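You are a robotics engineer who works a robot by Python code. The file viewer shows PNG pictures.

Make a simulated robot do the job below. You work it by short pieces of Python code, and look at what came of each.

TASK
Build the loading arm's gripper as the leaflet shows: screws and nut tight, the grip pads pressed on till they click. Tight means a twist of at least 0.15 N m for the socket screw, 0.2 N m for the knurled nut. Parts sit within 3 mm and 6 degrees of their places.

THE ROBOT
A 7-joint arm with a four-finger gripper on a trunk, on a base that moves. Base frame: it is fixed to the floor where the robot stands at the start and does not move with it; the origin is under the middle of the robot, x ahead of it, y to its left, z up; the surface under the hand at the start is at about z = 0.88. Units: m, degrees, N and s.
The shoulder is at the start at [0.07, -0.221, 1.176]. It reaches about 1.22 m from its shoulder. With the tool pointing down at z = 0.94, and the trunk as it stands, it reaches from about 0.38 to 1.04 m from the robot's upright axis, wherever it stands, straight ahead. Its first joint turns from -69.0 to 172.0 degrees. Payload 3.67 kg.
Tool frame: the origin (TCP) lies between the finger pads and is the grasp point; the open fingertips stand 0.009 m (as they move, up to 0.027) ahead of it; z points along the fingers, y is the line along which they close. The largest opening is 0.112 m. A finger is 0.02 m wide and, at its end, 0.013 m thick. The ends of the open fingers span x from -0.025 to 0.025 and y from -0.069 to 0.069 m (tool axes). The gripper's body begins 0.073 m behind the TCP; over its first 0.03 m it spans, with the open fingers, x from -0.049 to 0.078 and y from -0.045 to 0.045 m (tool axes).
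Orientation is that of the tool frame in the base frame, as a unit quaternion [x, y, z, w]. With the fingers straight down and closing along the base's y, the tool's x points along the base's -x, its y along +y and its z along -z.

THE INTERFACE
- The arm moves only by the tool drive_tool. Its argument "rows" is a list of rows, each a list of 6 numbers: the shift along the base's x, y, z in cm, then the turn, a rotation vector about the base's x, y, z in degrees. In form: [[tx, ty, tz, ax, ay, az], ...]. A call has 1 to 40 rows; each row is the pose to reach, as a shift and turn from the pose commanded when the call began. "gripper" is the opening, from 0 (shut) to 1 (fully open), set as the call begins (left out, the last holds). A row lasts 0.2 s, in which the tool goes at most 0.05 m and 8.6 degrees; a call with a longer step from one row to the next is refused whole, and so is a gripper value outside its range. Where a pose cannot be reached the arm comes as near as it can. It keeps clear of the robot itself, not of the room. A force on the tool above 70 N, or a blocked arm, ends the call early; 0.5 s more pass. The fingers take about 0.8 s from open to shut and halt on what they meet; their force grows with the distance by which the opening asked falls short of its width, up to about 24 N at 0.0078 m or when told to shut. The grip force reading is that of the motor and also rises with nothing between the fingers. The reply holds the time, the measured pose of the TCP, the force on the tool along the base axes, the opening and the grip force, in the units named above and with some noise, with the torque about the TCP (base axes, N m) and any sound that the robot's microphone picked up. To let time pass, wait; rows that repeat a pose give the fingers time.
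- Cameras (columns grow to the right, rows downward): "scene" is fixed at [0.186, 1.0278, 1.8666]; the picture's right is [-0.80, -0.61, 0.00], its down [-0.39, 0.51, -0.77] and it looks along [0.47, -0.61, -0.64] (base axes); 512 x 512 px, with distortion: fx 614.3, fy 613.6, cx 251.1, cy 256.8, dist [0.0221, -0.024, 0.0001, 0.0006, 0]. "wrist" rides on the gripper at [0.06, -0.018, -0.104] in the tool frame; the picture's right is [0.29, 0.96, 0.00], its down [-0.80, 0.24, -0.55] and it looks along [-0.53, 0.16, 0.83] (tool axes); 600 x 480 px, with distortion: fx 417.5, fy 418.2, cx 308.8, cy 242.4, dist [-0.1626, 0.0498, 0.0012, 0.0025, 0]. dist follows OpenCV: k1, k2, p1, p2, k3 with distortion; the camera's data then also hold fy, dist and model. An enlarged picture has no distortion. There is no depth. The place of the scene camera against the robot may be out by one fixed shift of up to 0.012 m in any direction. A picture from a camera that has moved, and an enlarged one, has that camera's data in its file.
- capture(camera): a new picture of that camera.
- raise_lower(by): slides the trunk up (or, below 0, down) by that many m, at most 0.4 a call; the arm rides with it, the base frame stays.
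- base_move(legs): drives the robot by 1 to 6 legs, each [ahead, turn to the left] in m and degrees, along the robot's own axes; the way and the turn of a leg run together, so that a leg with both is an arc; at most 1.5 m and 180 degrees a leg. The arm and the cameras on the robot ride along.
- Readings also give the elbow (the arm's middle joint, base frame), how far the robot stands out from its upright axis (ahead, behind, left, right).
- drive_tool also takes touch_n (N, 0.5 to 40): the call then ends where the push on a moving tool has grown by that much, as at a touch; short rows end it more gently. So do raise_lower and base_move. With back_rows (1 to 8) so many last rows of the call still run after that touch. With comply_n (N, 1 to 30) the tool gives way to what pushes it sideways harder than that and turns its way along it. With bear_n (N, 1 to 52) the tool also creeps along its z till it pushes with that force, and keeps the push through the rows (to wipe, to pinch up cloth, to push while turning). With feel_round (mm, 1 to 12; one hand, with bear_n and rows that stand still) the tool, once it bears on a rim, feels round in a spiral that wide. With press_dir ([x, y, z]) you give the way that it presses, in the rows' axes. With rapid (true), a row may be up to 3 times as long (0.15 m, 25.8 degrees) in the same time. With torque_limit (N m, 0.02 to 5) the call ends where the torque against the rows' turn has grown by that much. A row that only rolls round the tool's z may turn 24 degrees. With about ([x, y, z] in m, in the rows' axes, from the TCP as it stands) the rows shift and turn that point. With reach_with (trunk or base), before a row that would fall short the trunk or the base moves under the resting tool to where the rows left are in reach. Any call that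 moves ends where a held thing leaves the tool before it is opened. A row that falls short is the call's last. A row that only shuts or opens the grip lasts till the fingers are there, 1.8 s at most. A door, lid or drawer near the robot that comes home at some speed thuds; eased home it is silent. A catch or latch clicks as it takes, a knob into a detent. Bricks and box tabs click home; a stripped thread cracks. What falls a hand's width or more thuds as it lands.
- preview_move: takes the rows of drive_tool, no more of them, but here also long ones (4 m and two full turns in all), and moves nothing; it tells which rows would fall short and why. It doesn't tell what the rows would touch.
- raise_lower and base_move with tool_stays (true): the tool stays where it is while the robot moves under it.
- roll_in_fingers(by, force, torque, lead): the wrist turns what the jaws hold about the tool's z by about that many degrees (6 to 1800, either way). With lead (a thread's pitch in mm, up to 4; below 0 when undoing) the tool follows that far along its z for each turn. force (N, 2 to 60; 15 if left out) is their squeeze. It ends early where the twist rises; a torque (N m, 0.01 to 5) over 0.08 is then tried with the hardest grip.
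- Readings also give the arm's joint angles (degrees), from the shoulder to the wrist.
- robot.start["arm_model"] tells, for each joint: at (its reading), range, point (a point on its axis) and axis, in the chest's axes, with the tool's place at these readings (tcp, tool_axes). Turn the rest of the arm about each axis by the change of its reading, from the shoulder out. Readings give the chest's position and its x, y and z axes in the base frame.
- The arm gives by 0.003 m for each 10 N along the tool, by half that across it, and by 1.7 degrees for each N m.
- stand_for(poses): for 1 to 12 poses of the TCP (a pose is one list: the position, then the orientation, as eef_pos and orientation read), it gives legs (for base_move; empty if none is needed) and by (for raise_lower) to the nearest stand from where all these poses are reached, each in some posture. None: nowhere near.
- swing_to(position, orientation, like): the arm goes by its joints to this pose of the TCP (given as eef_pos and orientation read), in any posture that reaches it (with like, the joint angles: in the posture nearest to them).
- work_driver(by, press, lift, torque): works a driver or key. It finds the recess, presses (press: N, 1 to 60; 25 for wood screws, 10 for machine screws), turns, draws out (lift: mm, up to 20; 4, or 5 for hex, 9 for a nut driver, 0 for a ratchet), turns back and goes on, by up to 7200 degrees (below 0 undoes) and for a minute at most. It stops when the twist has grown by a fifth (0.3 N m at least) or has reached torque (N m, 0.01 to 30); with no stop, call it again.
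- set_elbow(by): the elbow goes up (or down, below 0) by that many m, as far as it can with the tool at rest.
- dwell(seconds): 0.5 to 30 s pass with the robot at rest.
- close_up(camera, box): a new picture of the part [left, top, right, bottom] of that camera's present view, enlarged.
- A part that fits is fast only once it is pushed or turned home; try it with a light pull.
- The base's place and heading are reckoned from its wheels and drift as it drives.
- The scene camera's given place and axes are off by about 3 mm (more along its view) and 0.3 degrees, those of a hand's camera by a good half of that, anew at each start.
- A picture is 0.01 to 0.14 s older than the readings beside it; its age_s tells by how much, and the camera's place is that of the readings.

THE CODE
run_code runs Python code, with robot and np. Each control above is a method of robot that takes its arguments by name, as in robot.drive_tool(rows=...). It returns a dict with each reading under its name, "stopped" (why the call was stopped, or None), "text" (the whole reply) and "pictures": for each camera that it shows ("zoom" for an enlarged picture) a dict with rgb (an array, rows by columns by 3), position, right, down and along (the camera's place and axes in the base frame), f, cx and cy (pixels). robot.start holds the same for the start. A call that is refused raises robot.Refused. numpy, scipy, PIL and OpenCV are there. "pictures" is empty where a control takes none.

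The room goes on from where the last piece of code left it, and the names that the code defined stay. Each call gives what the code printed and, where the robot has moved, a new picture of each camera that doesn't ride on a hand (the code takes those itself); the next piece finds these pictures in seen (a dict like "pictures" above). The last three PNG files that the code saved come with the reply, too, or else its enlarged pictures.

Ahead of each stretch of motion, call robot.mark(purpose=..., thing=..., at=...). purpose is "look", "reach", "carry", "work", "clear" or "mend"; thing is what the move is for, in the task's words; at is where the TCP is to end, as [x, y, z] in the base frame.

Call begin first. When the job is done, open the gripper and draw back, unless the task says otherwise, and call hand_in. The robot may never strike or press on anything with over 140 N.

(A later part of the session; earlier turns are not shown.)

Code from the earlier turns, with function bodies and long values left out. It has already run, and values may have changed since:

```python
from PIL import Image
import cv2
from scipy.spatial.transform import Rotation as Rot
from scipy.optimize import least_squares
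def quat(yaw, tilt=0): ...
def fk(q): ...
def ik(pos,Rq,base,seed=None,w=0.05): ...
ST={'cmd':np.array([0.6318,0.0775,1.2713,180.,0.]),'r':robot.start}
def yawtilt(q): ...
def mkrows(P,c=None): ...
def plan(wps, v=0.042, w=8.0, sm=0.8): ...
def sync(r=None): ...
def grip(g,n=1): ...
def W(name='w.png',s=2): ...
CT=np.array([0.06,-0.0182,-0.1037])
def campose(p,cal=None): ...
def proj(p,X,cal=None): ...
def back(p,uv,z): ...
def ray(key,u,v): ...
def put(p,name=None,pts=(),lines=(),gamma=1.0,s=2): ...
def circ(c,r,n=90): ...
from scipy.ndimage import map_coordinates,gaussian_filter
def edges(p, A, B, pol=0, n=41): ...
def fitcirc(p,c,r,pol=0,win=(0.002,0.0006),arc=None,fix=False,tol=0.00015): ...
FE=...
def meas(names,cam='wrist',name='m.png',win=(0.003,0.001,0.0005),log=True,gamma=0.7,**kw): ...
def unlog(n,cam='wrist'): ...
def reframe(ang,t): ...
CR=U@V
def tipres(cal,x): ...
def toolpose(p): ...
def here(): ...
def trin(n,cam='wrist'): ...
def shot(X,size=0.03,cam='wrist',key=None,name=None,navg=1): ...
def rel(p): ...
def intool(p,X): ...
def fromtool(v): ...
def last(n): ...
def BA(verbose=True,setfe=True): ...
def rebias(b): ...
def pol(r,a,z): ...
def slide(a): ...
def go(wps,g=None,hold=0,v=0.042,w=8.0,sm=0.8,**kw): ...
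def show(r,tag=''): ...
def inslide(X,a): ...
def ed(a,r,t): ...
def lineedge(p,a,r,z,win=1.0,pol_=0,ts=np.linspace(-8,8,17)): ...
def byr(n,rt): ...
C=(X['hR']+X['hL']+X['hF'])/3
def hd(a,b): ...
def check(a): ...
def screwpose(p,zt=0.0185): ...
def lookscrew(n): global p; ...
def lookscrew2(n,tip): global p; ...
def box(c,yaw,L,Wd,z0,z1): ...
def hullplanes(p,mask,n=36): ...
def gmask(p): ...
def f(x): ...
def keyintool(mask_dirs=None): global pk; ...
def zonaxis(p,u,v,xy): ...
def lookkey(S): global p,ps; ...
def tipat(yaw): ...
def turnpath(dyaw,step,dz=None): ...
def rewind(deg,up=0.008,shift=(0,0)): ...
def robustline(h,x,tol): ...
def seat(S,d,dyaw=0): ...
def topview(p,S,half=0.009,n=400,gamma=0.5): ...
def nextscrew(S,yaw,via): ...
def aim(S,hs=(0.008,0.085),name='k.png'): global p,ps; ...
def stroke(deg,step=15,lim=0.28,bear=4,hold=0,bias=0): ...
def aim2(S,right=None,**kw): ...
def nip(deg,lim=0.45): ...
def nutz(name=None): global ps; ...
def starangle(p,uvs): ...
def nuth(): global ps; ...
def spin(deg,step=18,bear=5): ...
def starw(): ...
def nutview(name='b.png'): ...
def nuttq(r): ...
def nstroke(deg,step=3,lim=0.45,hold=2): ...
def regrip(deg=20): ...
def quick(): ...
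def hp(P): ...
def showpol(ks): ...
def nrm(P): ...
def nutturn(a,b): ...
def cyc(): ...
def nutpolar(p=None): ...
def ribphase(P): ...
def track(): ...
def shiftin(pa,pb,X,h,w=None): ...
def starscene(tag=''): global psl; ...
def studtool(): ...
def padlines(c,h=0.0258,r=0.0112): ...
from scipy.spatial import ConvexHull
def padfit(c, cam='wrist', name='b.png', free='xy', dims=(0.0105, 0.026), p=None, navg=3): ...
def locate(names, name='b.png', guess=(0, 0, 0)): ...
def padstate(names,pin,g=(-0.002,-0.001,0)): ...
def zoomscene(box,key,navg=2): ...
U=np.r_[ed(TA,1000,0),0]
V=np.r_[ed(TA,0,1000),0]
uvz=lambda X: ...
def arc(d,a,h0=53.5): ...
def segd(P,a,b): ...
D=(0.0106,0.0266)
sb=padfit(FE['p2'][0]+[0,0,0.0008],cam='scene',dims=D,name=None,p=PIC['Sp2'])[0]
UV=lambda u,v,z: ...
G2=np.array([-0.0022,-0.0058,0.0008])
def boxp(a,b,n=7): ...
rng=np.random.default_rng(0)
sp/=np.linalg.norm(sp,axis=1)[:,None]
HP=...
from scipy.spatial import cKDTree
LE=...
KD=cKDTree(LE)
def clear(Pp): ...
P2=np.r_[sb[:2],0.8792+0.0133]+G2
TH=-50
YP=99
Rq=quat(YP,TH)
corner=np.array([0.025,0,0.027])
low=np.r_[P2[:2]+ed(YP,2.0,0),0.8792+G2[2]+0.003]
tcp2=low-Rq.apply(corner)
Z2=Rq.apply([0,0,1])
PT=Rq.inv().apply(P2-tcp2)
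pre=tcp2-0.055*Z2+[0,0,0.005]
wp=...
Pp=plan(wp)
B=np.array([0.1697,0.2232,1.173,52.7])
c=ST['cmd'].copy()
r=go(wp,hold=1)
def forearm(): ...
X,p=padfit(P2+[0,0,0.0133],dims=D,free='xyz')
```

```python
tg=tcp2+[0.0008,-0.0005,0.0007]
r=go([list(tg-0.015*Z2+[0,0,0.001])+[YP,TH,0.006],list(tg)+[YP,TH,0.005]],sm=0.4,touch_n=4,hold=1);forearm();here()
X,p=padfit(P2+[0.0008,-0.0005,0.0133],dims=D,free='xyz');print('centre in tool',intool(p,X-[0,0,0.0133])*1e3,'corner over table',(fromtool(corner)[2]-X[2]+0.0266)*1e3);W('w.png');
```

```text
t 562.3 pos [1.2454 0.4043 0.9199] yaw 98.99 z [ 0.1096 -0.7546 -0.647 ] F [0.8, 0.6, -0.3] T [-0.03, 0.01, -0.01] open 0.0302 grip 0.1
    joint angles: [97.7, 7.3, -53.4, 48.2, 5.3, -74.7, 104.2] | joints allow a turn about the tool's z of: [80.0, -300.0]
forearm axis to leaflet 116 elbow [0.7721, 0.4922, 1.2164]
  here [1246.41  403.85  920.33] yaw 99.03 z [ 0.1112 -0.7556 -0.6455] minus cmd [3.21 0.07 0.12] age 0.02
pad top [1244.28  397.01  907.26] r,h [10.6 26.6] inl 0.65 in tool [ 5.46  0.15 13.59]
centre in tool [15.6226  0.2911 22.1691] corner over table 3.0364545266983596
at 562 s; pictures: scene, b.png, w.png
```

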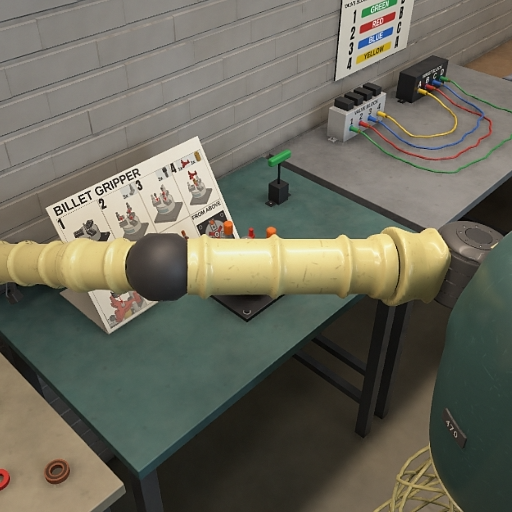

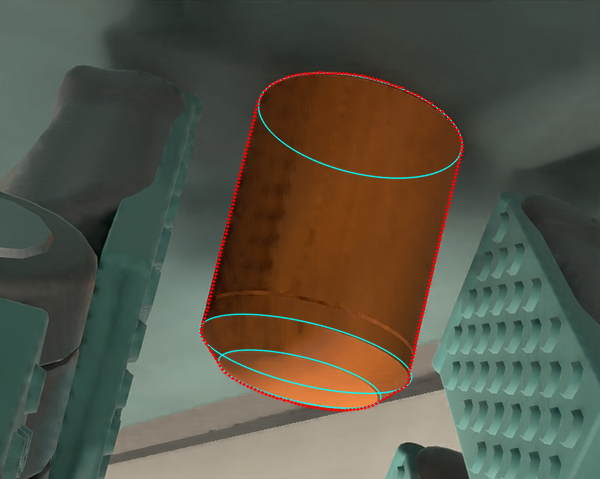

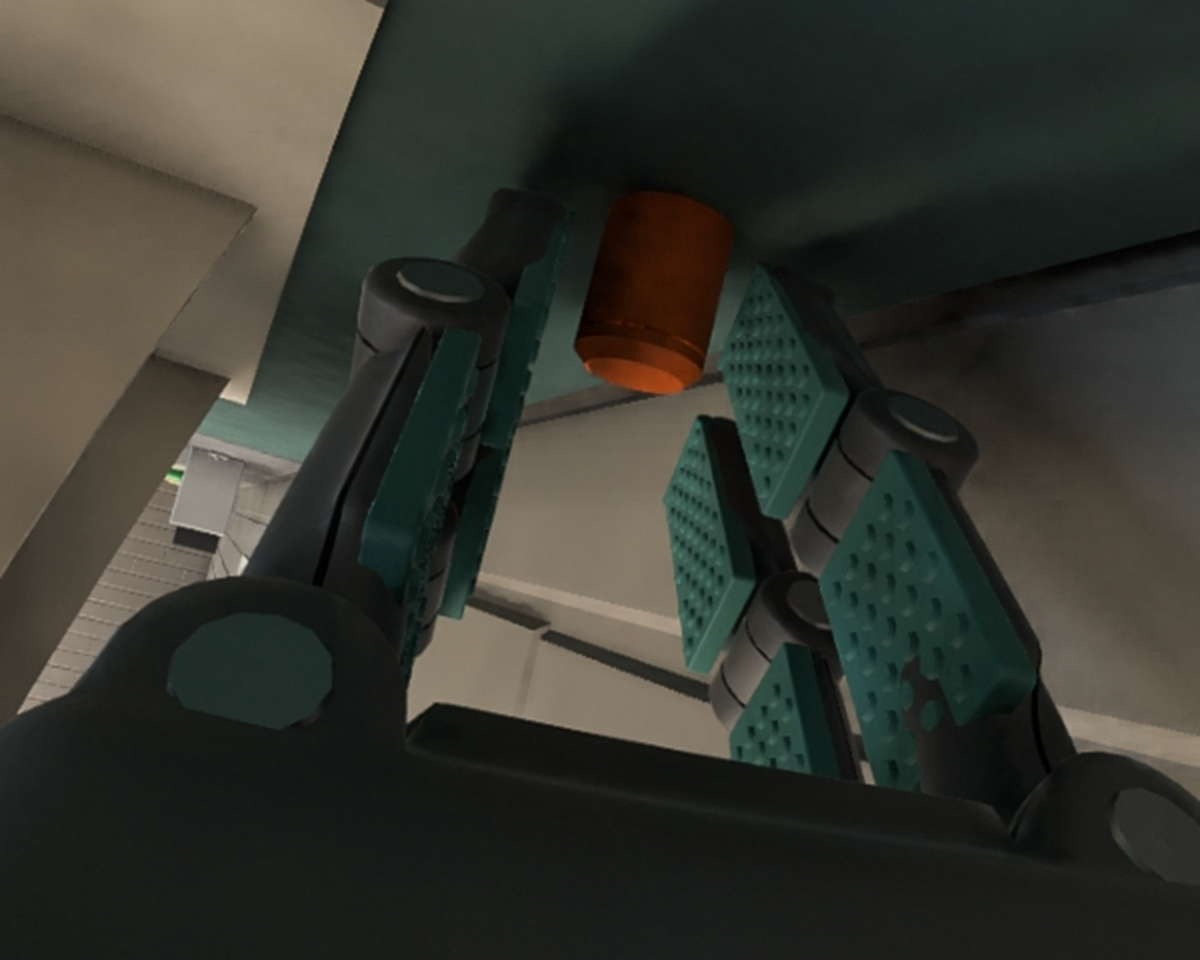

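```python
r=grip(0.0,2)
def heldfit(x0=(15.6,0,22.2,50,0),name='b.png'):
    # pad in the tool frame: centre (mm), pitch, roll
    p=shot(fromtool(np.array(x0[:3])/1e3),0.045,navg=3);t,R=toolpose(p)
    im=gaussian_filter(p['rgb'].astype(float),(0.7,0.7,0));o=(im[...,0]-im[...,2])/(im.sum(-1)+10)*((im[...,1]-im[...,2])>0.06*im[...,0])
    O=cv2.resize(o,None,fx=3,fy=3,interpolation=cv2.INTER_CUBIC);n,lab=cv2.connectedComponents((O>0.24).astype(np.uint8));u=(proj(p,t+R@np.array(x0[:3])/1e3)[0]*3).round().astype(int)
    k=np.bincount(lab[u[1]-40:u[1]+40,u[0]-40:u[0]+40].ravel(),minlength=2)[1:].argmax()+1
    cn=max(cv2.findContours((lab==k).astype(np.uint8),cv2.RETR_EXTERNAL,cv2.CHAIN_APPROX_NONE)[0],key=len)[:,0];pts=(cn[::max(1,len(cn)//300)]+0.5)/3-0.5
    M=[circ(np.array([0,0,-0.0133]),0.0081),circ(np.array([0,0,-0.0108]),0.0106),circ(np.array([0,0,0.0133]),0.0104)]
    rings=lambda x:[t+(Rot.from_euler('yx',x[3:5],degrees=True).apply(m)+x[:3]/1e3)@R.T for m in M]
    def f(x):
        E=ConvexHull(proj(p,np.vstack(rings(x)))).equations;return (pts@E[:,:2].T+E[:,2]).max(1)
    s=least_squares(f,np.array(x0,float)+0.01,loss='soft_l1',f_scale=3);s=least_squares(f,s.x,loss='cauchy',f_scale=1.0)
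    print('held',np.round(s.x,2),'inl %.2f'%(np.abs(s.fun)<1.5).mean());put(p,name,pts=pts,lines=rings(s.x),gamma=0.7,s=1);return s.x
H0=heldfit()
Lp=FE['tL'][0]+[-0.0024,-0.0037,0];bot=(H0[:3]+Rot.from_euler('y',50,degrees=True).apply([0,0,13.3]))/1e3
YL=105;tl=Lp+[0,0,0.012]-quat(YL,TH).apply(bot);c=ST['cmd'].copy()
wp=[list(c[:3]+[0,0,0.012]-0.004*Z2)+[YP,TH,0.012],list(pre)+[YP,TH,0.025],[1.205,0.49,0.985,YP,TH],[1.11,0.535,1.03,100,TH],[1.00,0.53,1.07,101,TH],[0.87,0.36,1.11,104,TH],list(tl+[0.002,0.02,0.025])+[YL,TH],list(tl+[0,0,0.015])+[YL,TH,0.02],list(tl)+[YL,TH,0.01]]
Pp=plan(wp);print(np.c_[np.round(Pp,3),clear(Pp),[uvz(q[:3]+quat(q[3],q[4]).apply([0,0,-0.2215])-G2) for q in Pp]]);print(robot.preview_move(rows=mkrows(Pp))['text'])
```

```text
grip t 563.1 pos [1.2453 0.4045 0.9203] yaw 98.94 z [ 0.1126 -0.7593 -0.6409] F [0.3, -0.5, -0.6] T [-0.02, -0.02, 0.05] open 0.0205 grip 24.0
    mean force: [-0.09, -0.17, 0.25] | joint angles: [97.5, 7.1, -53.6, 48.2, 5.1, -74.7, 104.4] | joints allow a turn about the tool's z of: [80.0, -300.0]
held [15.4  -0.09 22.83 48.4  -2.27] inl 0.67
[[   1.243    0.404    0.922   99.     -50.      27.      12.       5.    1125.3    743.5   1063.4  ]
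 [   1.243    0.407    0.929   99.     -50.      29.      13.      12.    1124.5    746.    1070.3  ]
 [   1.241    0.417    0.94    99.     -50.      32.      16.      24.    1121.2    756.2   1082.1  ]
 [   1.236    0.437    0.954   99.     -50.      37.      24.      37.    1113.7    774.7   1095.3  ]
 [   1.223    0.462    0.969   99.005  -50.      54.      40.      52.    1097.6    797.9   1110.5  ]
 [   1.2      0.488    0.986   99.106  -50.      73.      67.      69.    1070.4    819.9   1127.2  ]
 [   1.169    0.507    1.002   99.383  -50.      64.     100.      86.    1036.     834.6   1143.7  ]
 [   1.135    0.523    1.018   99.74   -50.      46.     136.     102.     998.9    844.8   1159.8  ]
 [   1.099    0.532    1.034  100.096  -50.      50.     173.     117.     961.1    848.6   1175.1  ]
 [   1.061    0.533    1.048  100.448  -50.      61.     210.     131.     922.5    843.8   1189.5  ]
 [   1.023    0.529    1.062  100.813  -50.      74.     247.     145.     884.7    834.5   1203.1  ]
 [   0.991    0.513    1.073  101.263  -50.      90.     276.     156.     853.9    813.9   1214.1  ]
 [   0.965    0.484    1.081  101.808  -50.     101.     298.     164.     830.7    781.    1222.3  ]
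 [   0.94     0.452    1.088  102.374  -50.     118.     317.     172.     809.4    745.2   1229.9  ]
 [   0.916    0.42     1.096  102.94   -50.     139.     337.     179.     788.     709.3   1237.4  ]
 [   0.892    0.388    1.103  103.502  -50.     159.     356.     187.     767.     673.4   1244.9  ]
 [   0.871    0.354    1.109  103.99   -50.     176.     372.     193.     749.7    636.    1250.6  ]
 [   0.855    0.316    1.112  104.359  -50.     186.     382.     196.     738.6    596.3   1253.6  ]
 [   0.842    0.277    1.114  104.675  -50.     194.     389.     197.     730.3    555.8   1255.4  ]
 [   0.832    0.244    1.113  104.914  -50.     198.     394.     196.     724.1    520.9   1254.6  ]
 [   0.827    0.224    1.107  104.997  -50.     196.     396.     190.     722.3    500.7   1248.4  ]
 [   0.827    0.218    1.098  105.     -50.     191.     396.     181.     722.5    494.7   1239.5  ]
 [   0.827    0.218    1.092  105.     -50.     188.     396.     176.     722.5    494.3   1233.7  ]
 [   0.827    0.218    1.091  105.     -50.     188.     396.     174.     722.5    494.3   1232.3  ]]
every row is in reach
at 563 s; pictures: scene, b.png
```

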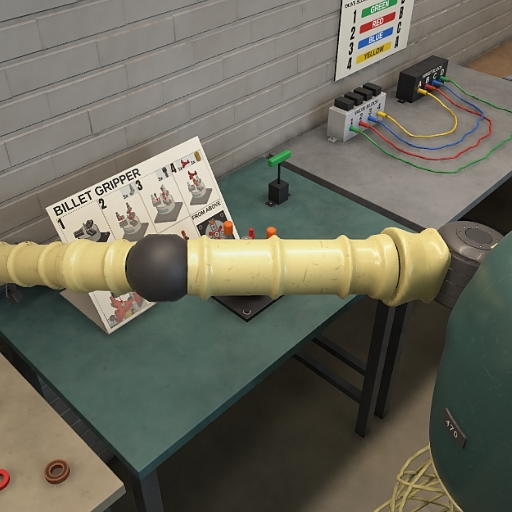

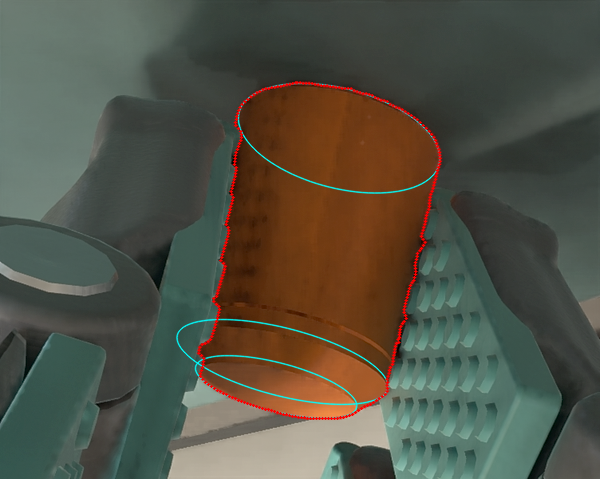

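```python
def heldpic():
    ps_=[robot.close_up(camera='wrist',box=[255,85,405,205])['pictures']['zoom'] for _ in range(3)];p=ps_[0];p['rgb']=np.mean([q['rgb'] for q in ps_],0).round().astype(np.uint8);p['cam']='wrist';p['s']=2;return p
hp0=heldpic();H0=np.array([15.6,0,22.3,49.9,0]);bot=(H0[:3]+Rot.from_euler('y',50,degrees=True).apply([0,0,13.3]))/1e3
tl=Lp+[0,0,0.012]-quat(YL,TH).apply(bot);c=ST['cmd'].copy()
wp=[list(c[:3]+[0,0,0.012]-0.004*Z2)+[YP,TH,0.012],list(pre)+[YP,TH,0.025],[1.205,0.483,0.99,YP,-47],[1.12,0.52,1.035,100,-41],[1.00,0.52,1.075,101,-40],[0.87,0.36,1.11,104,-47],list(tl+[0.002,0.02,0.025])+[YL,TH],list(tl+[0,0,0.015])+[YL,TH,0.02],list(tl)+[YL,TH,0.01]]
Pp=plan(wp);cl=clear(Pp);print(cl[:,0],max(uvz(q[:3]+quat(q[3],q[4]).apply([0,0,-0.2215])-G2)[1] for q in Pp));assert cl[:,0].min()>24
robot.mark(purpose='carry',thing='grip pad',at=[float(v) for v in tl-[0,0,0.034]])
r=go(wp,hold=1);here();W('w.png');hp1=heldpic()
def heldlines(p,x):
    t,R=toolpose(p);M=[circ(np.array([0,0,-0.0133]),0.0081),circ(np.array([0,0,-0.0108]),0.0106),circ(np.array([0,0,0.0133]),0.0104)]
    return [t+(Rot.from_euler('yx',x[3:5],degrees=True).apply(m)+x[:3]/1e3)@R.T for m in M]
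Image.fromarray(np.hstack([put(p,None,lines=heldlines(p,H0),gamma=0.7,s=1) for p in (hp0,hp1)])).save('c.png')
put(shot(FE['stud'][0],0.05,cam='scene',navg=2),'a.png');
```

```text
[ 27.  29.  31.  37.  54.  63.  54.  37.  38.  48.  65.  85. 102. 120. 141. 162. 178. 187. 194. 198. 196. 191. 188. 187.] 814.5
 t 568.4 pos [0.8296 0.216  1.0928] yaw 105.04 z [ 0.1908 -0.7353 -0.6503] F [0.0, 1.0, 0.0] T [0.0, -0.02, 0.0] open 0.0205 grip 23.8
    joint angles: [150.2, -13.5, -34.2, 132.9, -33.7, -42.9, 127.1] | joints allow a turn about the tool's z of: [0.0, -340.0]
  here [ 828.9   217.31 1093.41] yaw 104.92 z [ 0.1893 -0.7384 -0.6473] minus cmd [ 2.21 -0.04  2.82] age 0.038
at 568 s; pictures: scene, w.png, c.png, a.png
```

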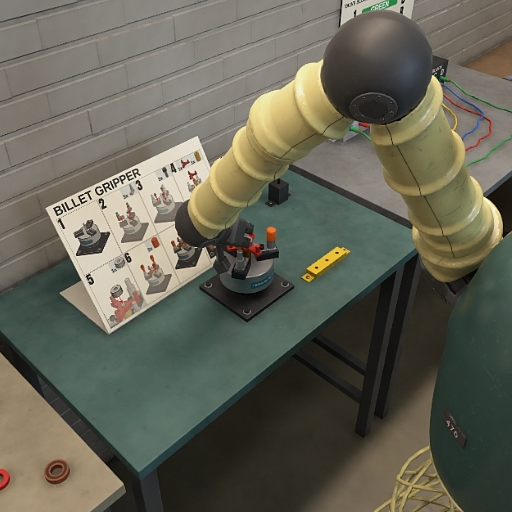

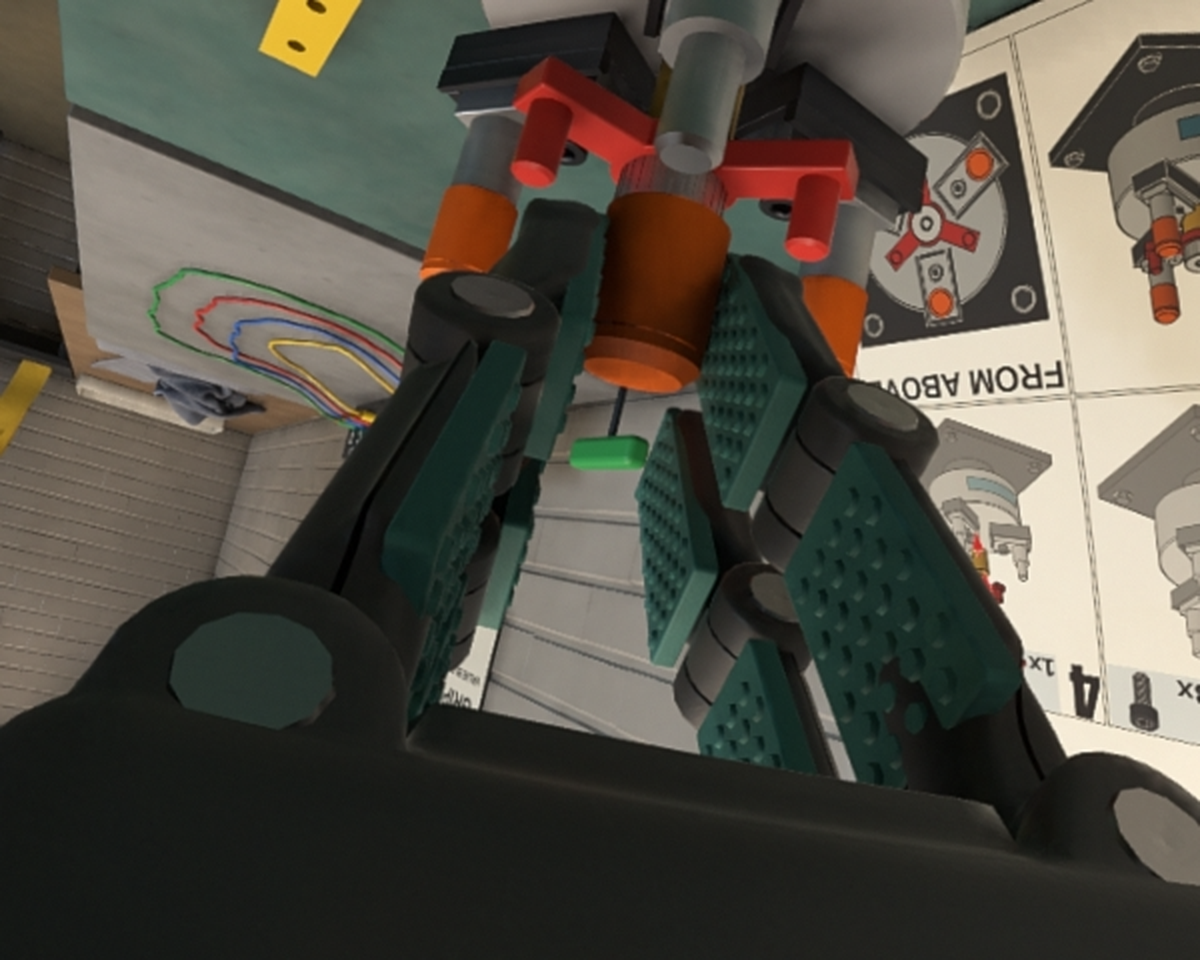

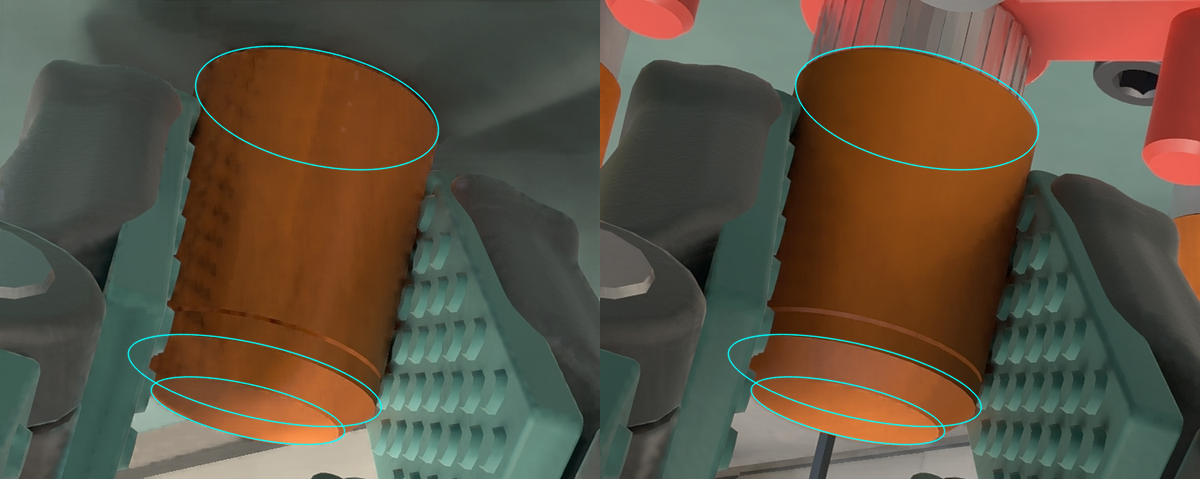

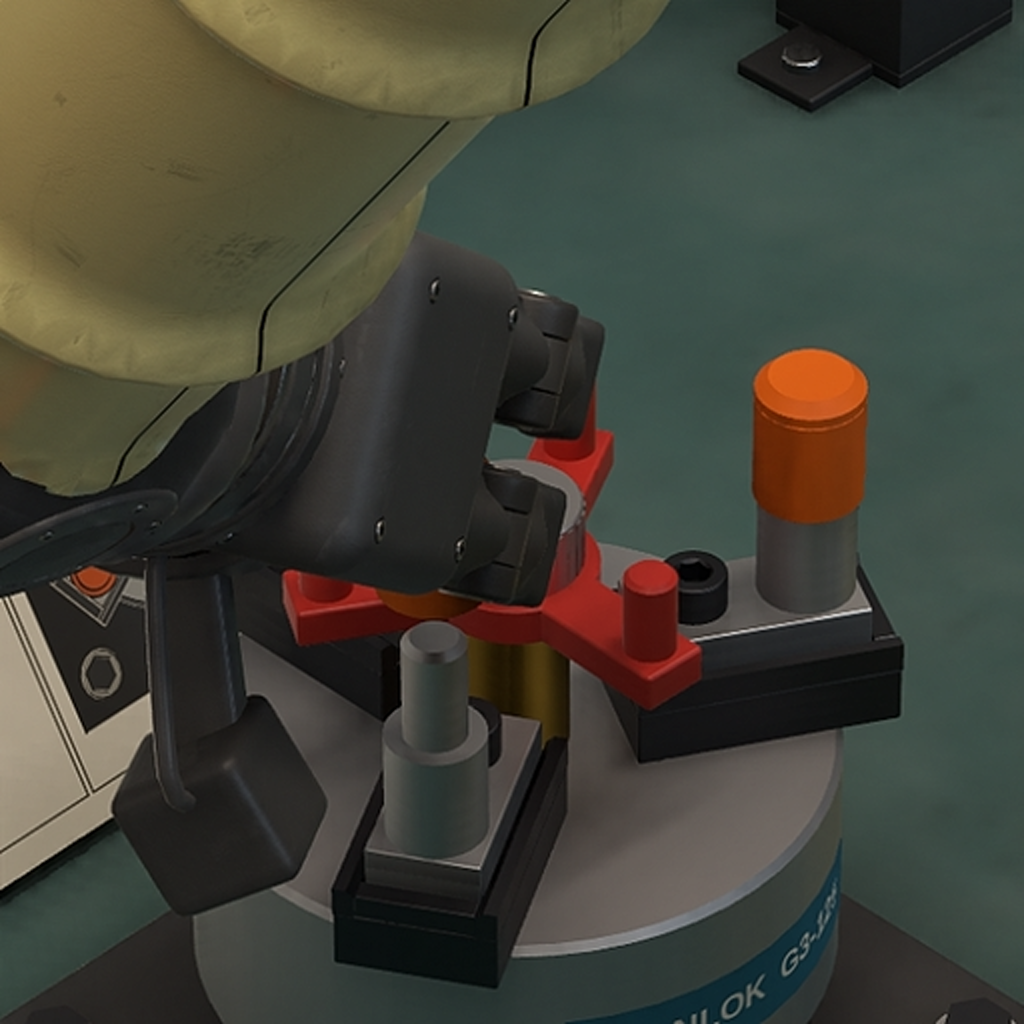

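```python
def locate2(names,guess,name='b.png'):
    g=np.array(guess,float)
    for it in range(2):
        obs=[];ims=[]
        for n in names:
            c,r,po=FE[n];c=c+g;p=shot(c,size=4.5*r,navg=3)
            if it: Cc=Rm@CR;p['position']=ST['cmd'][:3]+Rm@CT;p['right'],p['down'],p['along']=Cc.T;c=tf(s.x,FE[n][0])
            c2,r2,uv,fr=fitcirc(p,c,r,po,(0.003,0.001,0.0004) if not it else (0.0006,0.0003),fix=True);u=proj(p,c2)[0]
            if it: print(n,'in %.2f'%fr)
            obs.append((n,p,u));im=put(p,None,pts=list(uv)+[u],gamma=0.7,s=1);ims.append(cv2.resize(im,(500,400),interpolation=cv2.INTER_AREA))
        if not it: Rm=Rot.concatenate([Rot.from_matrix(toolpose(p)[1]) for _,p,_ in obs]).mean().as_matrix()
        for _,p,_ in obs: Cc=Rm@CR;p['position']=ST['cmd'][:3]+Rm@CT;p['right'],p['down'],p['along']=Cc.T
        c0=np.r_[C[:2],0];tf=lambda x,X: c0+Rot.from_euler('z',x[3],degrees=True).apply(X-c0)+x[:3]/1e3
        s=least_squares(lambda x:np.r_[np.concatenate([proj(p,tf(x,FE[n][0]))[0]-u for n,p,u in obs])/2,(x[3]+0.35)/0.5],np.r_[g*1e3,0])
        print('shift',np.round(s.x,2),'res px',np.round(s.fun[:-1]*2,1));g=s.x[:3]/1e3
    Image.fromarray(np.hstack(ims)).save(name);x=s.x.copy();ST['tf']=lambda X:tf(x,np.array(X));ST['p']=obs[0][1];ST['Rm']=Rm
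    d=ST['tf'](FE['tL'][0])-(ST['cmd'][:3]+Rm@bot);print('pin top minus pad bottom',d*1e3)
    p=robot.close_up(camera='wrist',box=[200,0,475,220])['pictures']['zoom'];p['cam']='wrist';p['s']=2;Cc=Rm@CR;p['position']=ST['cmd'][:3]+Rm@CT;p['right'],p['down'],p['along']=Cc.T
    T=ST['tf'](FE['tL'][0]);put(p,'c.png',gamma=0.7,lines=heldlines(p,H0)+[circ(T,0.0045),circ(T-[0,0,0.022],0.006),circ(T-[0,0,0.022],0.0095)]);return d
d=locate2(['tL','q0','q1'],[-0.002,-0.004,-0.003])
```

```text
shift [-1.91 -5.6  -3.01  0.61] res px [ 1.9  7.8  1.8 -9.  -4.3 -0.9]
tL in 0.43
q0 in 0.40
q1 in 0.34
shift [-2.08 -4.81 -2.39  1.12] res px [ 4.1  2.4 -0.9 -6.4 -4.3  3.4]
pin top minus pad bottom [ -0.3502  -1.6749 -14.3528]
at 568 s; pictures: b.png, c.png
```

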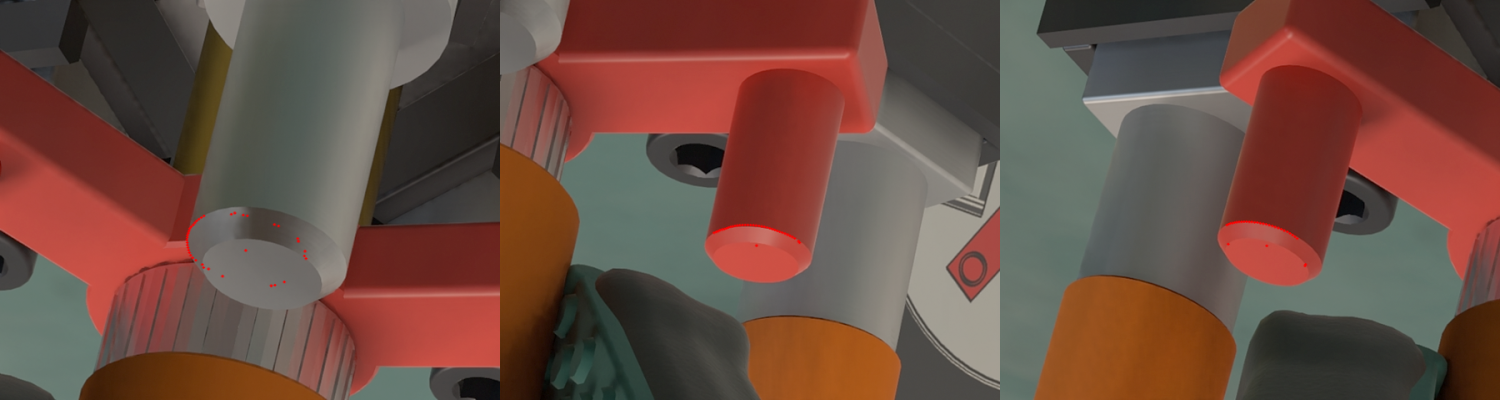

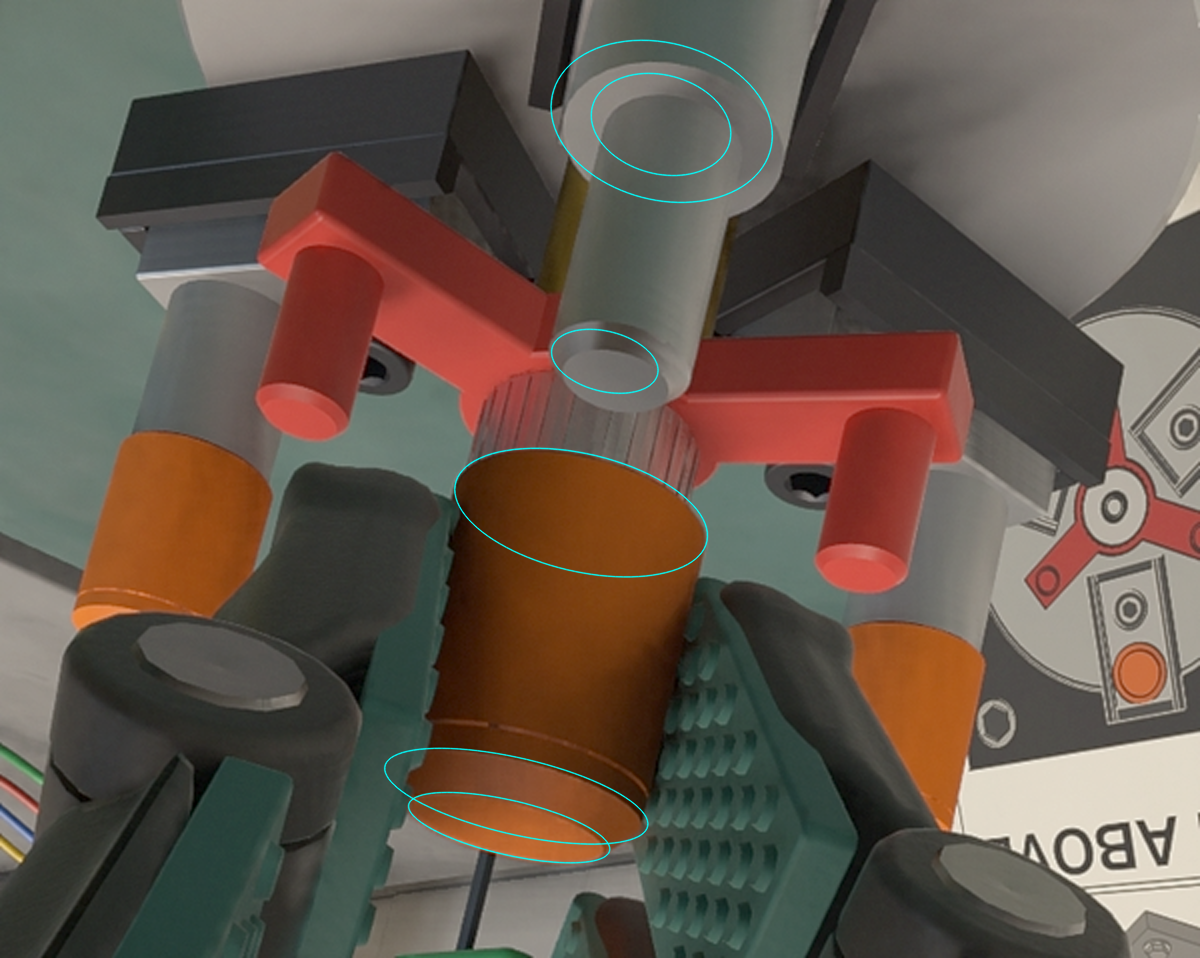

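```python
def posed(p,Rm):
    Cc=Rm@CR;p['position']=ST['cmd'][:3]+Rm@CT;p['right'],p['down'],p['along']=Cc.T;return p
def wide():
    ps_=[robot.close_up(camera='wrist',box=[200,0,475,220])['pictures']['zoom'] for _ in range(6)]
    for q in ps_: q['cam']='wrist';q['s']=2
    Rm=Rot.concatenate([Rot.from_matrix(toolpose(q)[1]) for q in ps_]).mean().as_matrix();p=ps_[0];p['rgb']=np.mean([q['rgb'] for q in ps_],0).round().astype(np.uint8);return posed(p,Rm),Rm
p,Rm=wide();c0=np.r_[C[:2],0];tf=lambda x,X: c0+Rot.from_euler('z',x[3],degrees=True).apply(X-c0)+x[:3]/1e3
ob={'tL':(620,381),'q1':(303.5,418),'q0':(860,573.5)}
s=least_squares(lambda x:np.r_[np.concatenate([proj(p,tf(x,FE[n][0]))[0]-((np.array(u)+0.5)/2-0.5) for n,u in ob.items()]),(x[3]+0.35)/0.5],np.zeros(4));print(s.x,s.fun)
obs=[];ims=[]
for n,u in ob.items():
    c=tf(s.x,FE[n][0]);c=back(p,(np.array(u)+0.5)/2-0.5,c[2])[0];q=posed(shot(c,0.02,navg=4),Rm)
    c2,r2,uv,fr=fitcirc(q,c,FE[n][1],0,(0.0005,0.0003),fix=True);print(n,(c2-c)*1e3,fr);obs.append((n,q,proj(q,c2)[0]))
    ims.append(put(q,None,pts=uv,lines=[circ(c2-[0,0,0.0015 if n=='tL' else 0.001],0.006 if n=='tL' else 0.005)],gamma=0.7,s=2)[280:680,380:820])
Image.fromarray(np.hstack(ims)).save('b.png')
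s=least_squares(lambda x:np.r_[np.concatenate([proj(q,tf(x,FE[n][0]))[0]-u for n,q,u in obs])/2,(x[3]+0.35)/0.5],s.x);print(s.x,s.fun)
T=tf(s.x,FE['tL'][0]);print('pin top minus pad bottom',(T-ST['cmd'][:3]-Rm@bot)*1e3)
Rd=ray(obs[0][1],*( (obs[0][2]+0.5)*2-0.5));print('on own ray',(Rd[0]+Rd[1]*((T-Rd[0])@Rd[1])/(Rd[1]@Rd[1])-ST['cmd'][:3]-Rm@bot)*1e3)
put(p,'c.png',gamma=0.7,lines=heldlines(p,H0)+[circ(T,0.0045),circ(T-[0,0,0.022],0.006),circ(T-[0,0,0.022],0.0095),circ(tf(s.x,FE['tR'][0])-[0,0,0.022],0.0105),circ(tf(s.x,FE['tF'][0])-[0,0,0.022],0.0105),circ(tf(s.x,FE['sF'][0]),0.0037),circ(tf(s.x,FE['sR'][0]),0.0037)]);
```

```text
[-1.5474 -5.6048 -1.5418 -0.2217] [ 0.0539  0.6283 -0.2276 -0.2697  0.1634 -0.5451  0.2566]
tL [-0.1838 -0.4602  0.    ] 0.9666666666666667
q1 [-0.1773 -0.68    0.    ] 0.9777777777777777
q0 [ 0.2276 -0.4761  0.    ] 0.9777777777777777
[-1.9757 -5.0614 -0.9409 -0.0619] [ 0.1855  0.9361 -0.4445 -0.2398  0.208  -0.9617  0.5761]
pin top minus pad bottom [  0.973   -1.4511 -12.9021]
on own ray [  0.9089  -1.4254 -12.9866]
at 568 s; pictures: b.png, c.png
```

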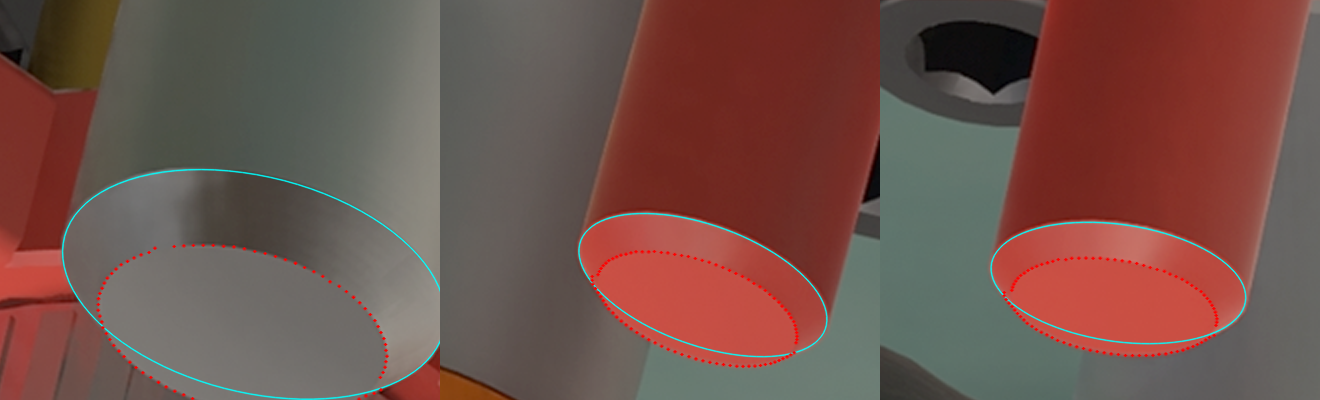

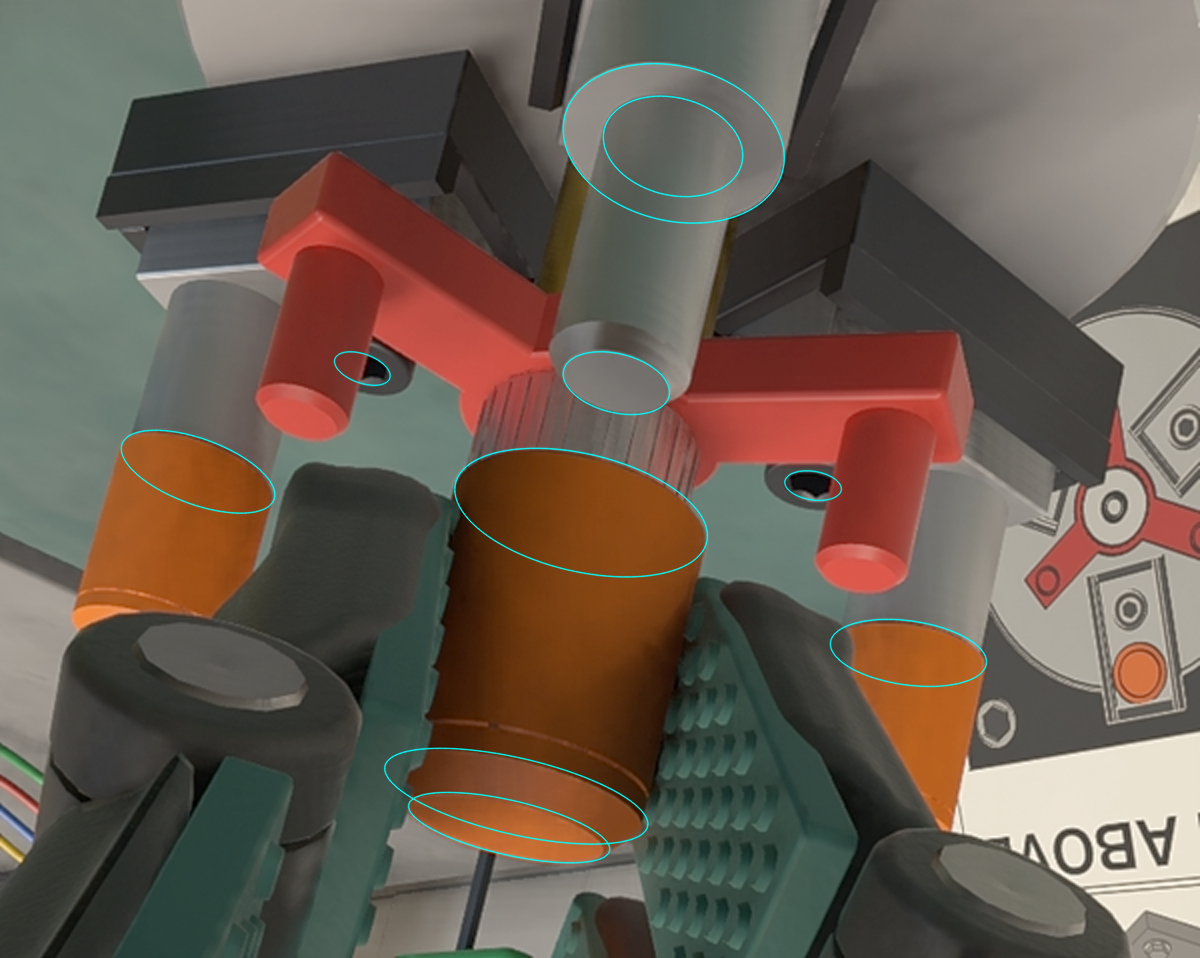

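```python
c=ST['cmd'].copy();x,y=c[0]+0.0009,c[1]-0.0013
print(robot.preview_move(rows=mkrows(plan([[x,y,c[2]-0.042,YL,TH,0.01]])))['text'])
r=go([[x,y,c[2]-0.005,YL,TH,0.004],[x,y,c[2]-0.009,YL,TH,0.004]],sm=0.3,hold=1)
SX=s.x.copy()
def locate3():
    global SX
    p,Rm=wide();g=gaussian_filter(p['rgb'].astype(float),(0.7,0.7,0));gy,gx=np.gradient(g,axis=(0,1));mag=np.sqrt(np.sqrt((gx**2+gy**2).sum(-1)))
    def arcp(c,r,a0,a1): a=np.radians(np.linspace(a0,a1,30));return np.array(c)+r*np.c_[np.cos(a),np.sin(a),0*a]
    M=np.vstack([arcp(FE[n][0]-[0,0,0.001],0.005,35,175) for n in ('q0','q1')]+[arcp(FE[n][0],0.004,225,345) for n in ('q0','q1')]+[arcp(FE['tL'][0]-[0,0,0.022],0.0095,-20,230),arcp(FE['tL'][0]-[0,0,0.022],0.006,30,190)]+[arcp(FE[n][0]-[0,0,0.0218],0.0103,50,160) for n in ('tR','tF')])
    def sc(x): uv=proj(p,tf(x,M));return -map_coordinates(mag,[uv[:,1],uv[:,0]],order=1).mean()
    from scipy.optimize import minimize
    cand=[SX+[a,b,cc,0] for a in np.arange(-1.5,1.6,0.5) for b in np.arange(-2,2.1,1.0) for cc in np.arange(-6,2.6,0.25)];cand.sort(key=sc)
    best=min([minimize(sc,x,method='Nelder-Mead',options=dict(initial_simplex=np.vstack([x,x+0.3*np.eye(4)]))) for x in cand[:5]],key=lambda o:o.fun);X=best.x
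    T=tf(X,FE['tL'][0]);d=(T-ST['cmd'][:3]-Rm@bot)*1e3;print('shift',X,best.fun,'pin top minus pad bottom',d)
    put(p,'c.png',gamma=0.7,lines=heldlines(p,H0)+[circ(T,0.0045)],pts=proj(p,tf(X,M)));return d
d=locate3()
q=shot(FE['stud'][0],0.05,cam='scene',navg=3);im=put(q,None,lines=[circ(FE['tL'][0]-d/1e3,0.0104)],gamma=0.7,s=6);Image.fromarray(im[1650:2250,1000:1700]).save('a.png')
```

```text
every row is in reach
 t 569.6 pos [0.8292 0.2155 1.0815] yaw 104.93 z [ 0.1894 -0.7386 -0.647 ] F [0.2, 1.1, -1.3] T [-0.03, -0.01, 0.01] open 0.0205 grip 24.4
    joint angles: [148.9, -13.3, -34.3, 133.1, -33.6, -41.7, 127.7] | joints allow a turn about the tool's z of: [0.0, -340.0]
shift [-2.0951 -4.5914  0.3943 -0.0576] -4.3804495521452225 pin top minus pad bottom [-0.0542  0.3732 -2.5765]
at 570 s; pictures: scene, c.png, a.png
```

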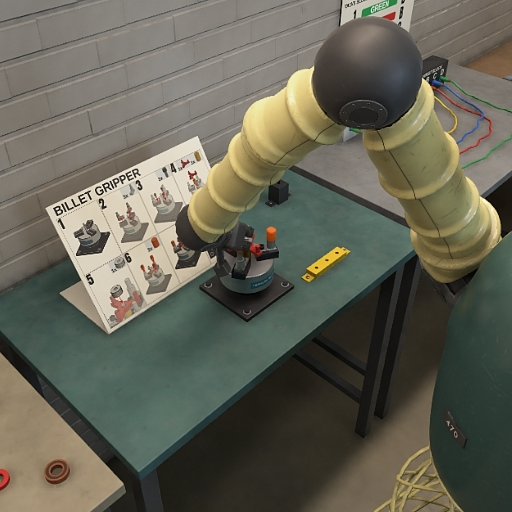

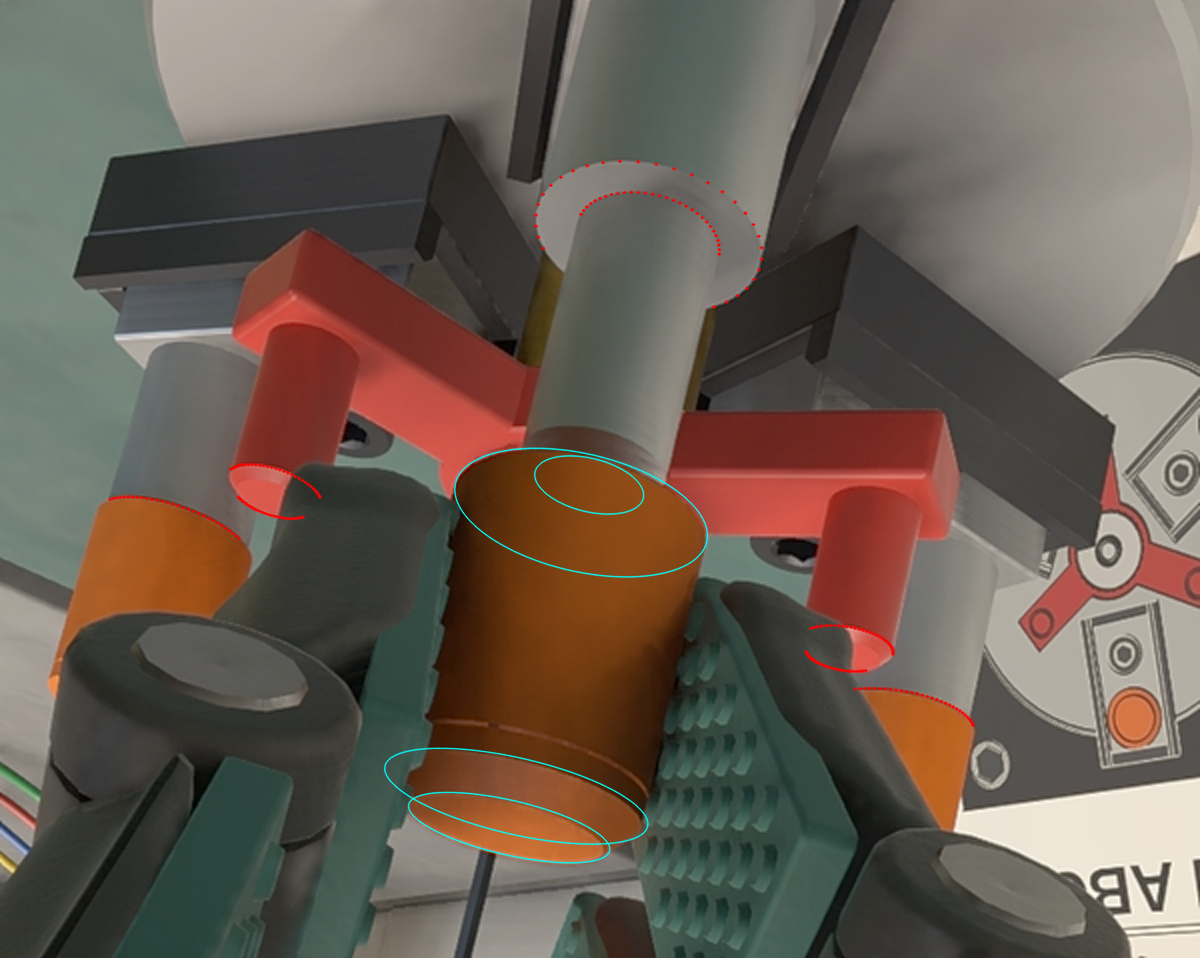

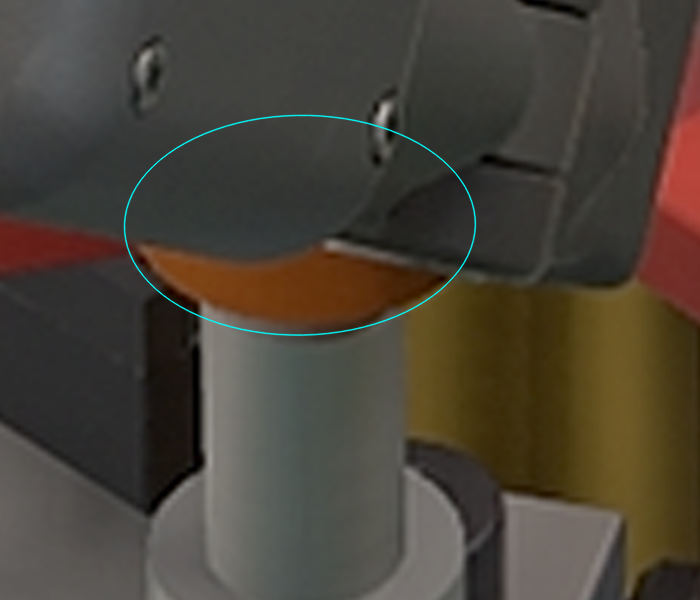

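```python
c=ST['cmd'].copy();x,y=c[0],c[1]+0.0003;zs=c[2]-0.0246
r=go([[x,y,c[2]-0.012,YL,TH,0.003]],sm=0.3,touch_n=8);d=locate3()
if not r['stopped'] and np.hypot(*r['force'][:2])<5:
    robot.mark(purpose='work',thing='grip pad',at=[float(x),float(y),float(zs)])
    r=go([[x,y,zs-0.003,YL,TH,0.003]],sm=0.3,touch_n=13);d=locate3()
print(ST['cmd'],zs)
```

```text
t 570.9 pos [0.8283 0.2159 1.0701] yaw 104.90 z [ 0.188  -0.738  -0.6481] F [-2.3, 0.9, 1.5] T [-0.03, 0.06, -0.01] open 0.0205 grip 24.1
    joint angles: [147.5, -13.0, -34.1, 133.1, -33.7, -40.6, 128.9] | joints allow a turn about the tool's z of: [0.0, -340.0]
shift [-2.4483 -4.9622 -0.2169 -0.034 ] -3.321456535525623 pin top minus pad bottom [-0.3723 -0.336   8.8192]
 t 572.5 pos [0.8294 0.2166 1.0569] yaw 104.85 z [ 0.1908 -0.7386 -0.6466] F [-2.2, 1.1, 7.9] T [-0.02, -0.01, -0.06] open 0.0205 grip 24.5
    joint angles: [145.9, -12.9, -34.0, 133.3, -33.8, -39.2, 130.2] | joints allow a turn about the tool's z of: [0.0, -340.0] | heard: snap
shift [ 1.3012 -9.2573 -7.7101 -0.4   ] -2.0928806446681443 pin top minus pad bottom [ 3.6335 -4.444  16.9142]
[  0.8276   0.2164   1.054  105.     -50.    ] 1.056984457008666
at 573 s; pictures: scene, c.png
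```

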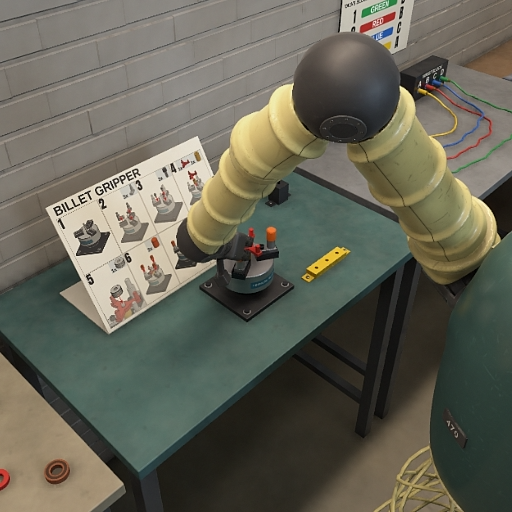

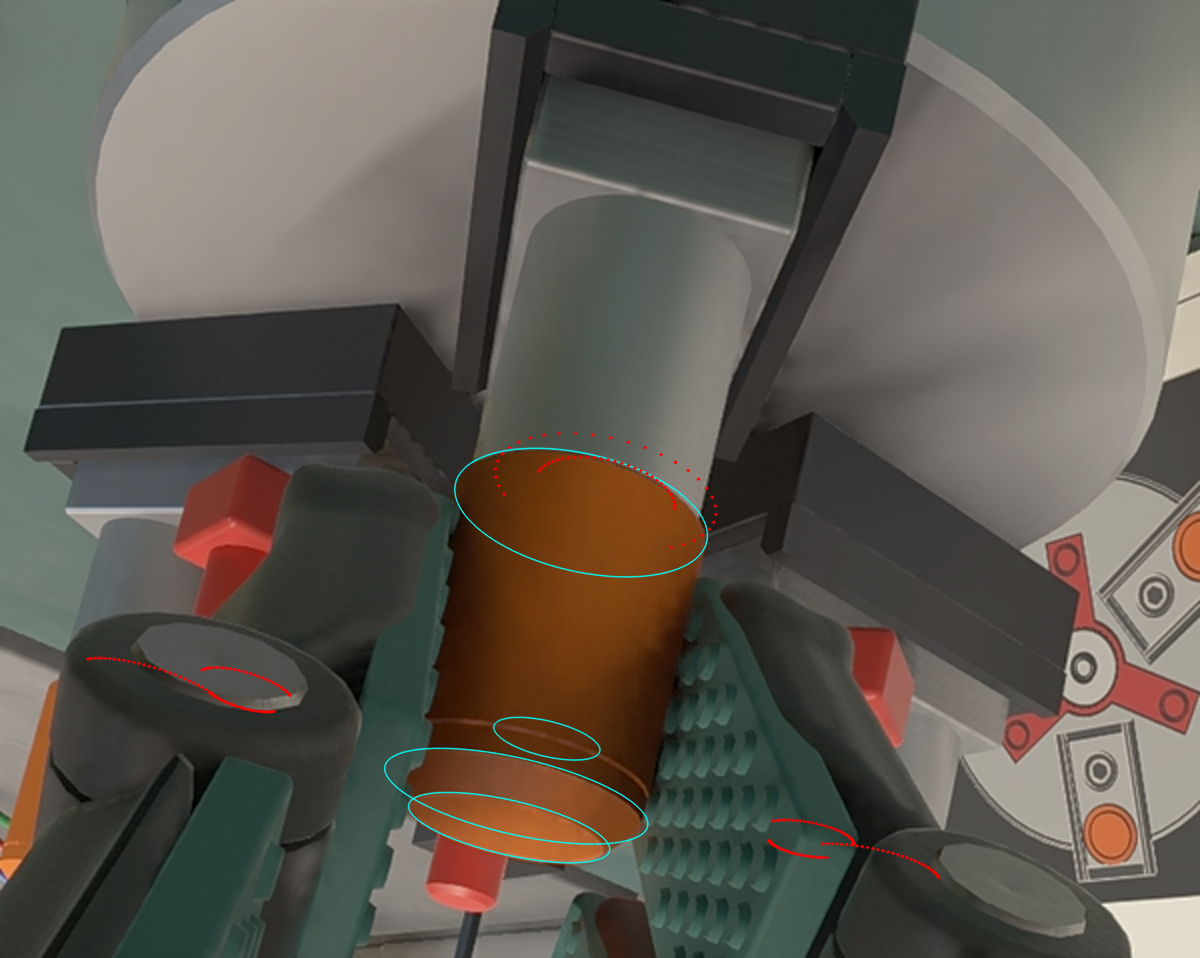

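```python
c=ST['cmd'].copy();r=go([[c[0]-0.0002,c[1],1.0580,YL,TH,0.003]],sm=0.2,hold=2)
p,_=wide();put(p,'c.png',gamma=0.7,lines=heldlines(p,H0));
```

```text
t 573.4 pos [0.8295 0.2166 1.057 ] yaw 104.70 z [ 0.1875 -0.7389 -0.6473] F [-5.3, 2.5, -6.6] T [-0.05, -0.07, -0.07] open 0.0205 grip 23.9
    mean force: [-4.38, 2.89, -5.08] | joint angles: [146.0, -13.0, -34.0, 133.4, -33.6, -39.2, 130.1] | joints allow a turn about the tool's z of: [0.0, -340.0]
at 573 s; pictures: scene, c.png
```

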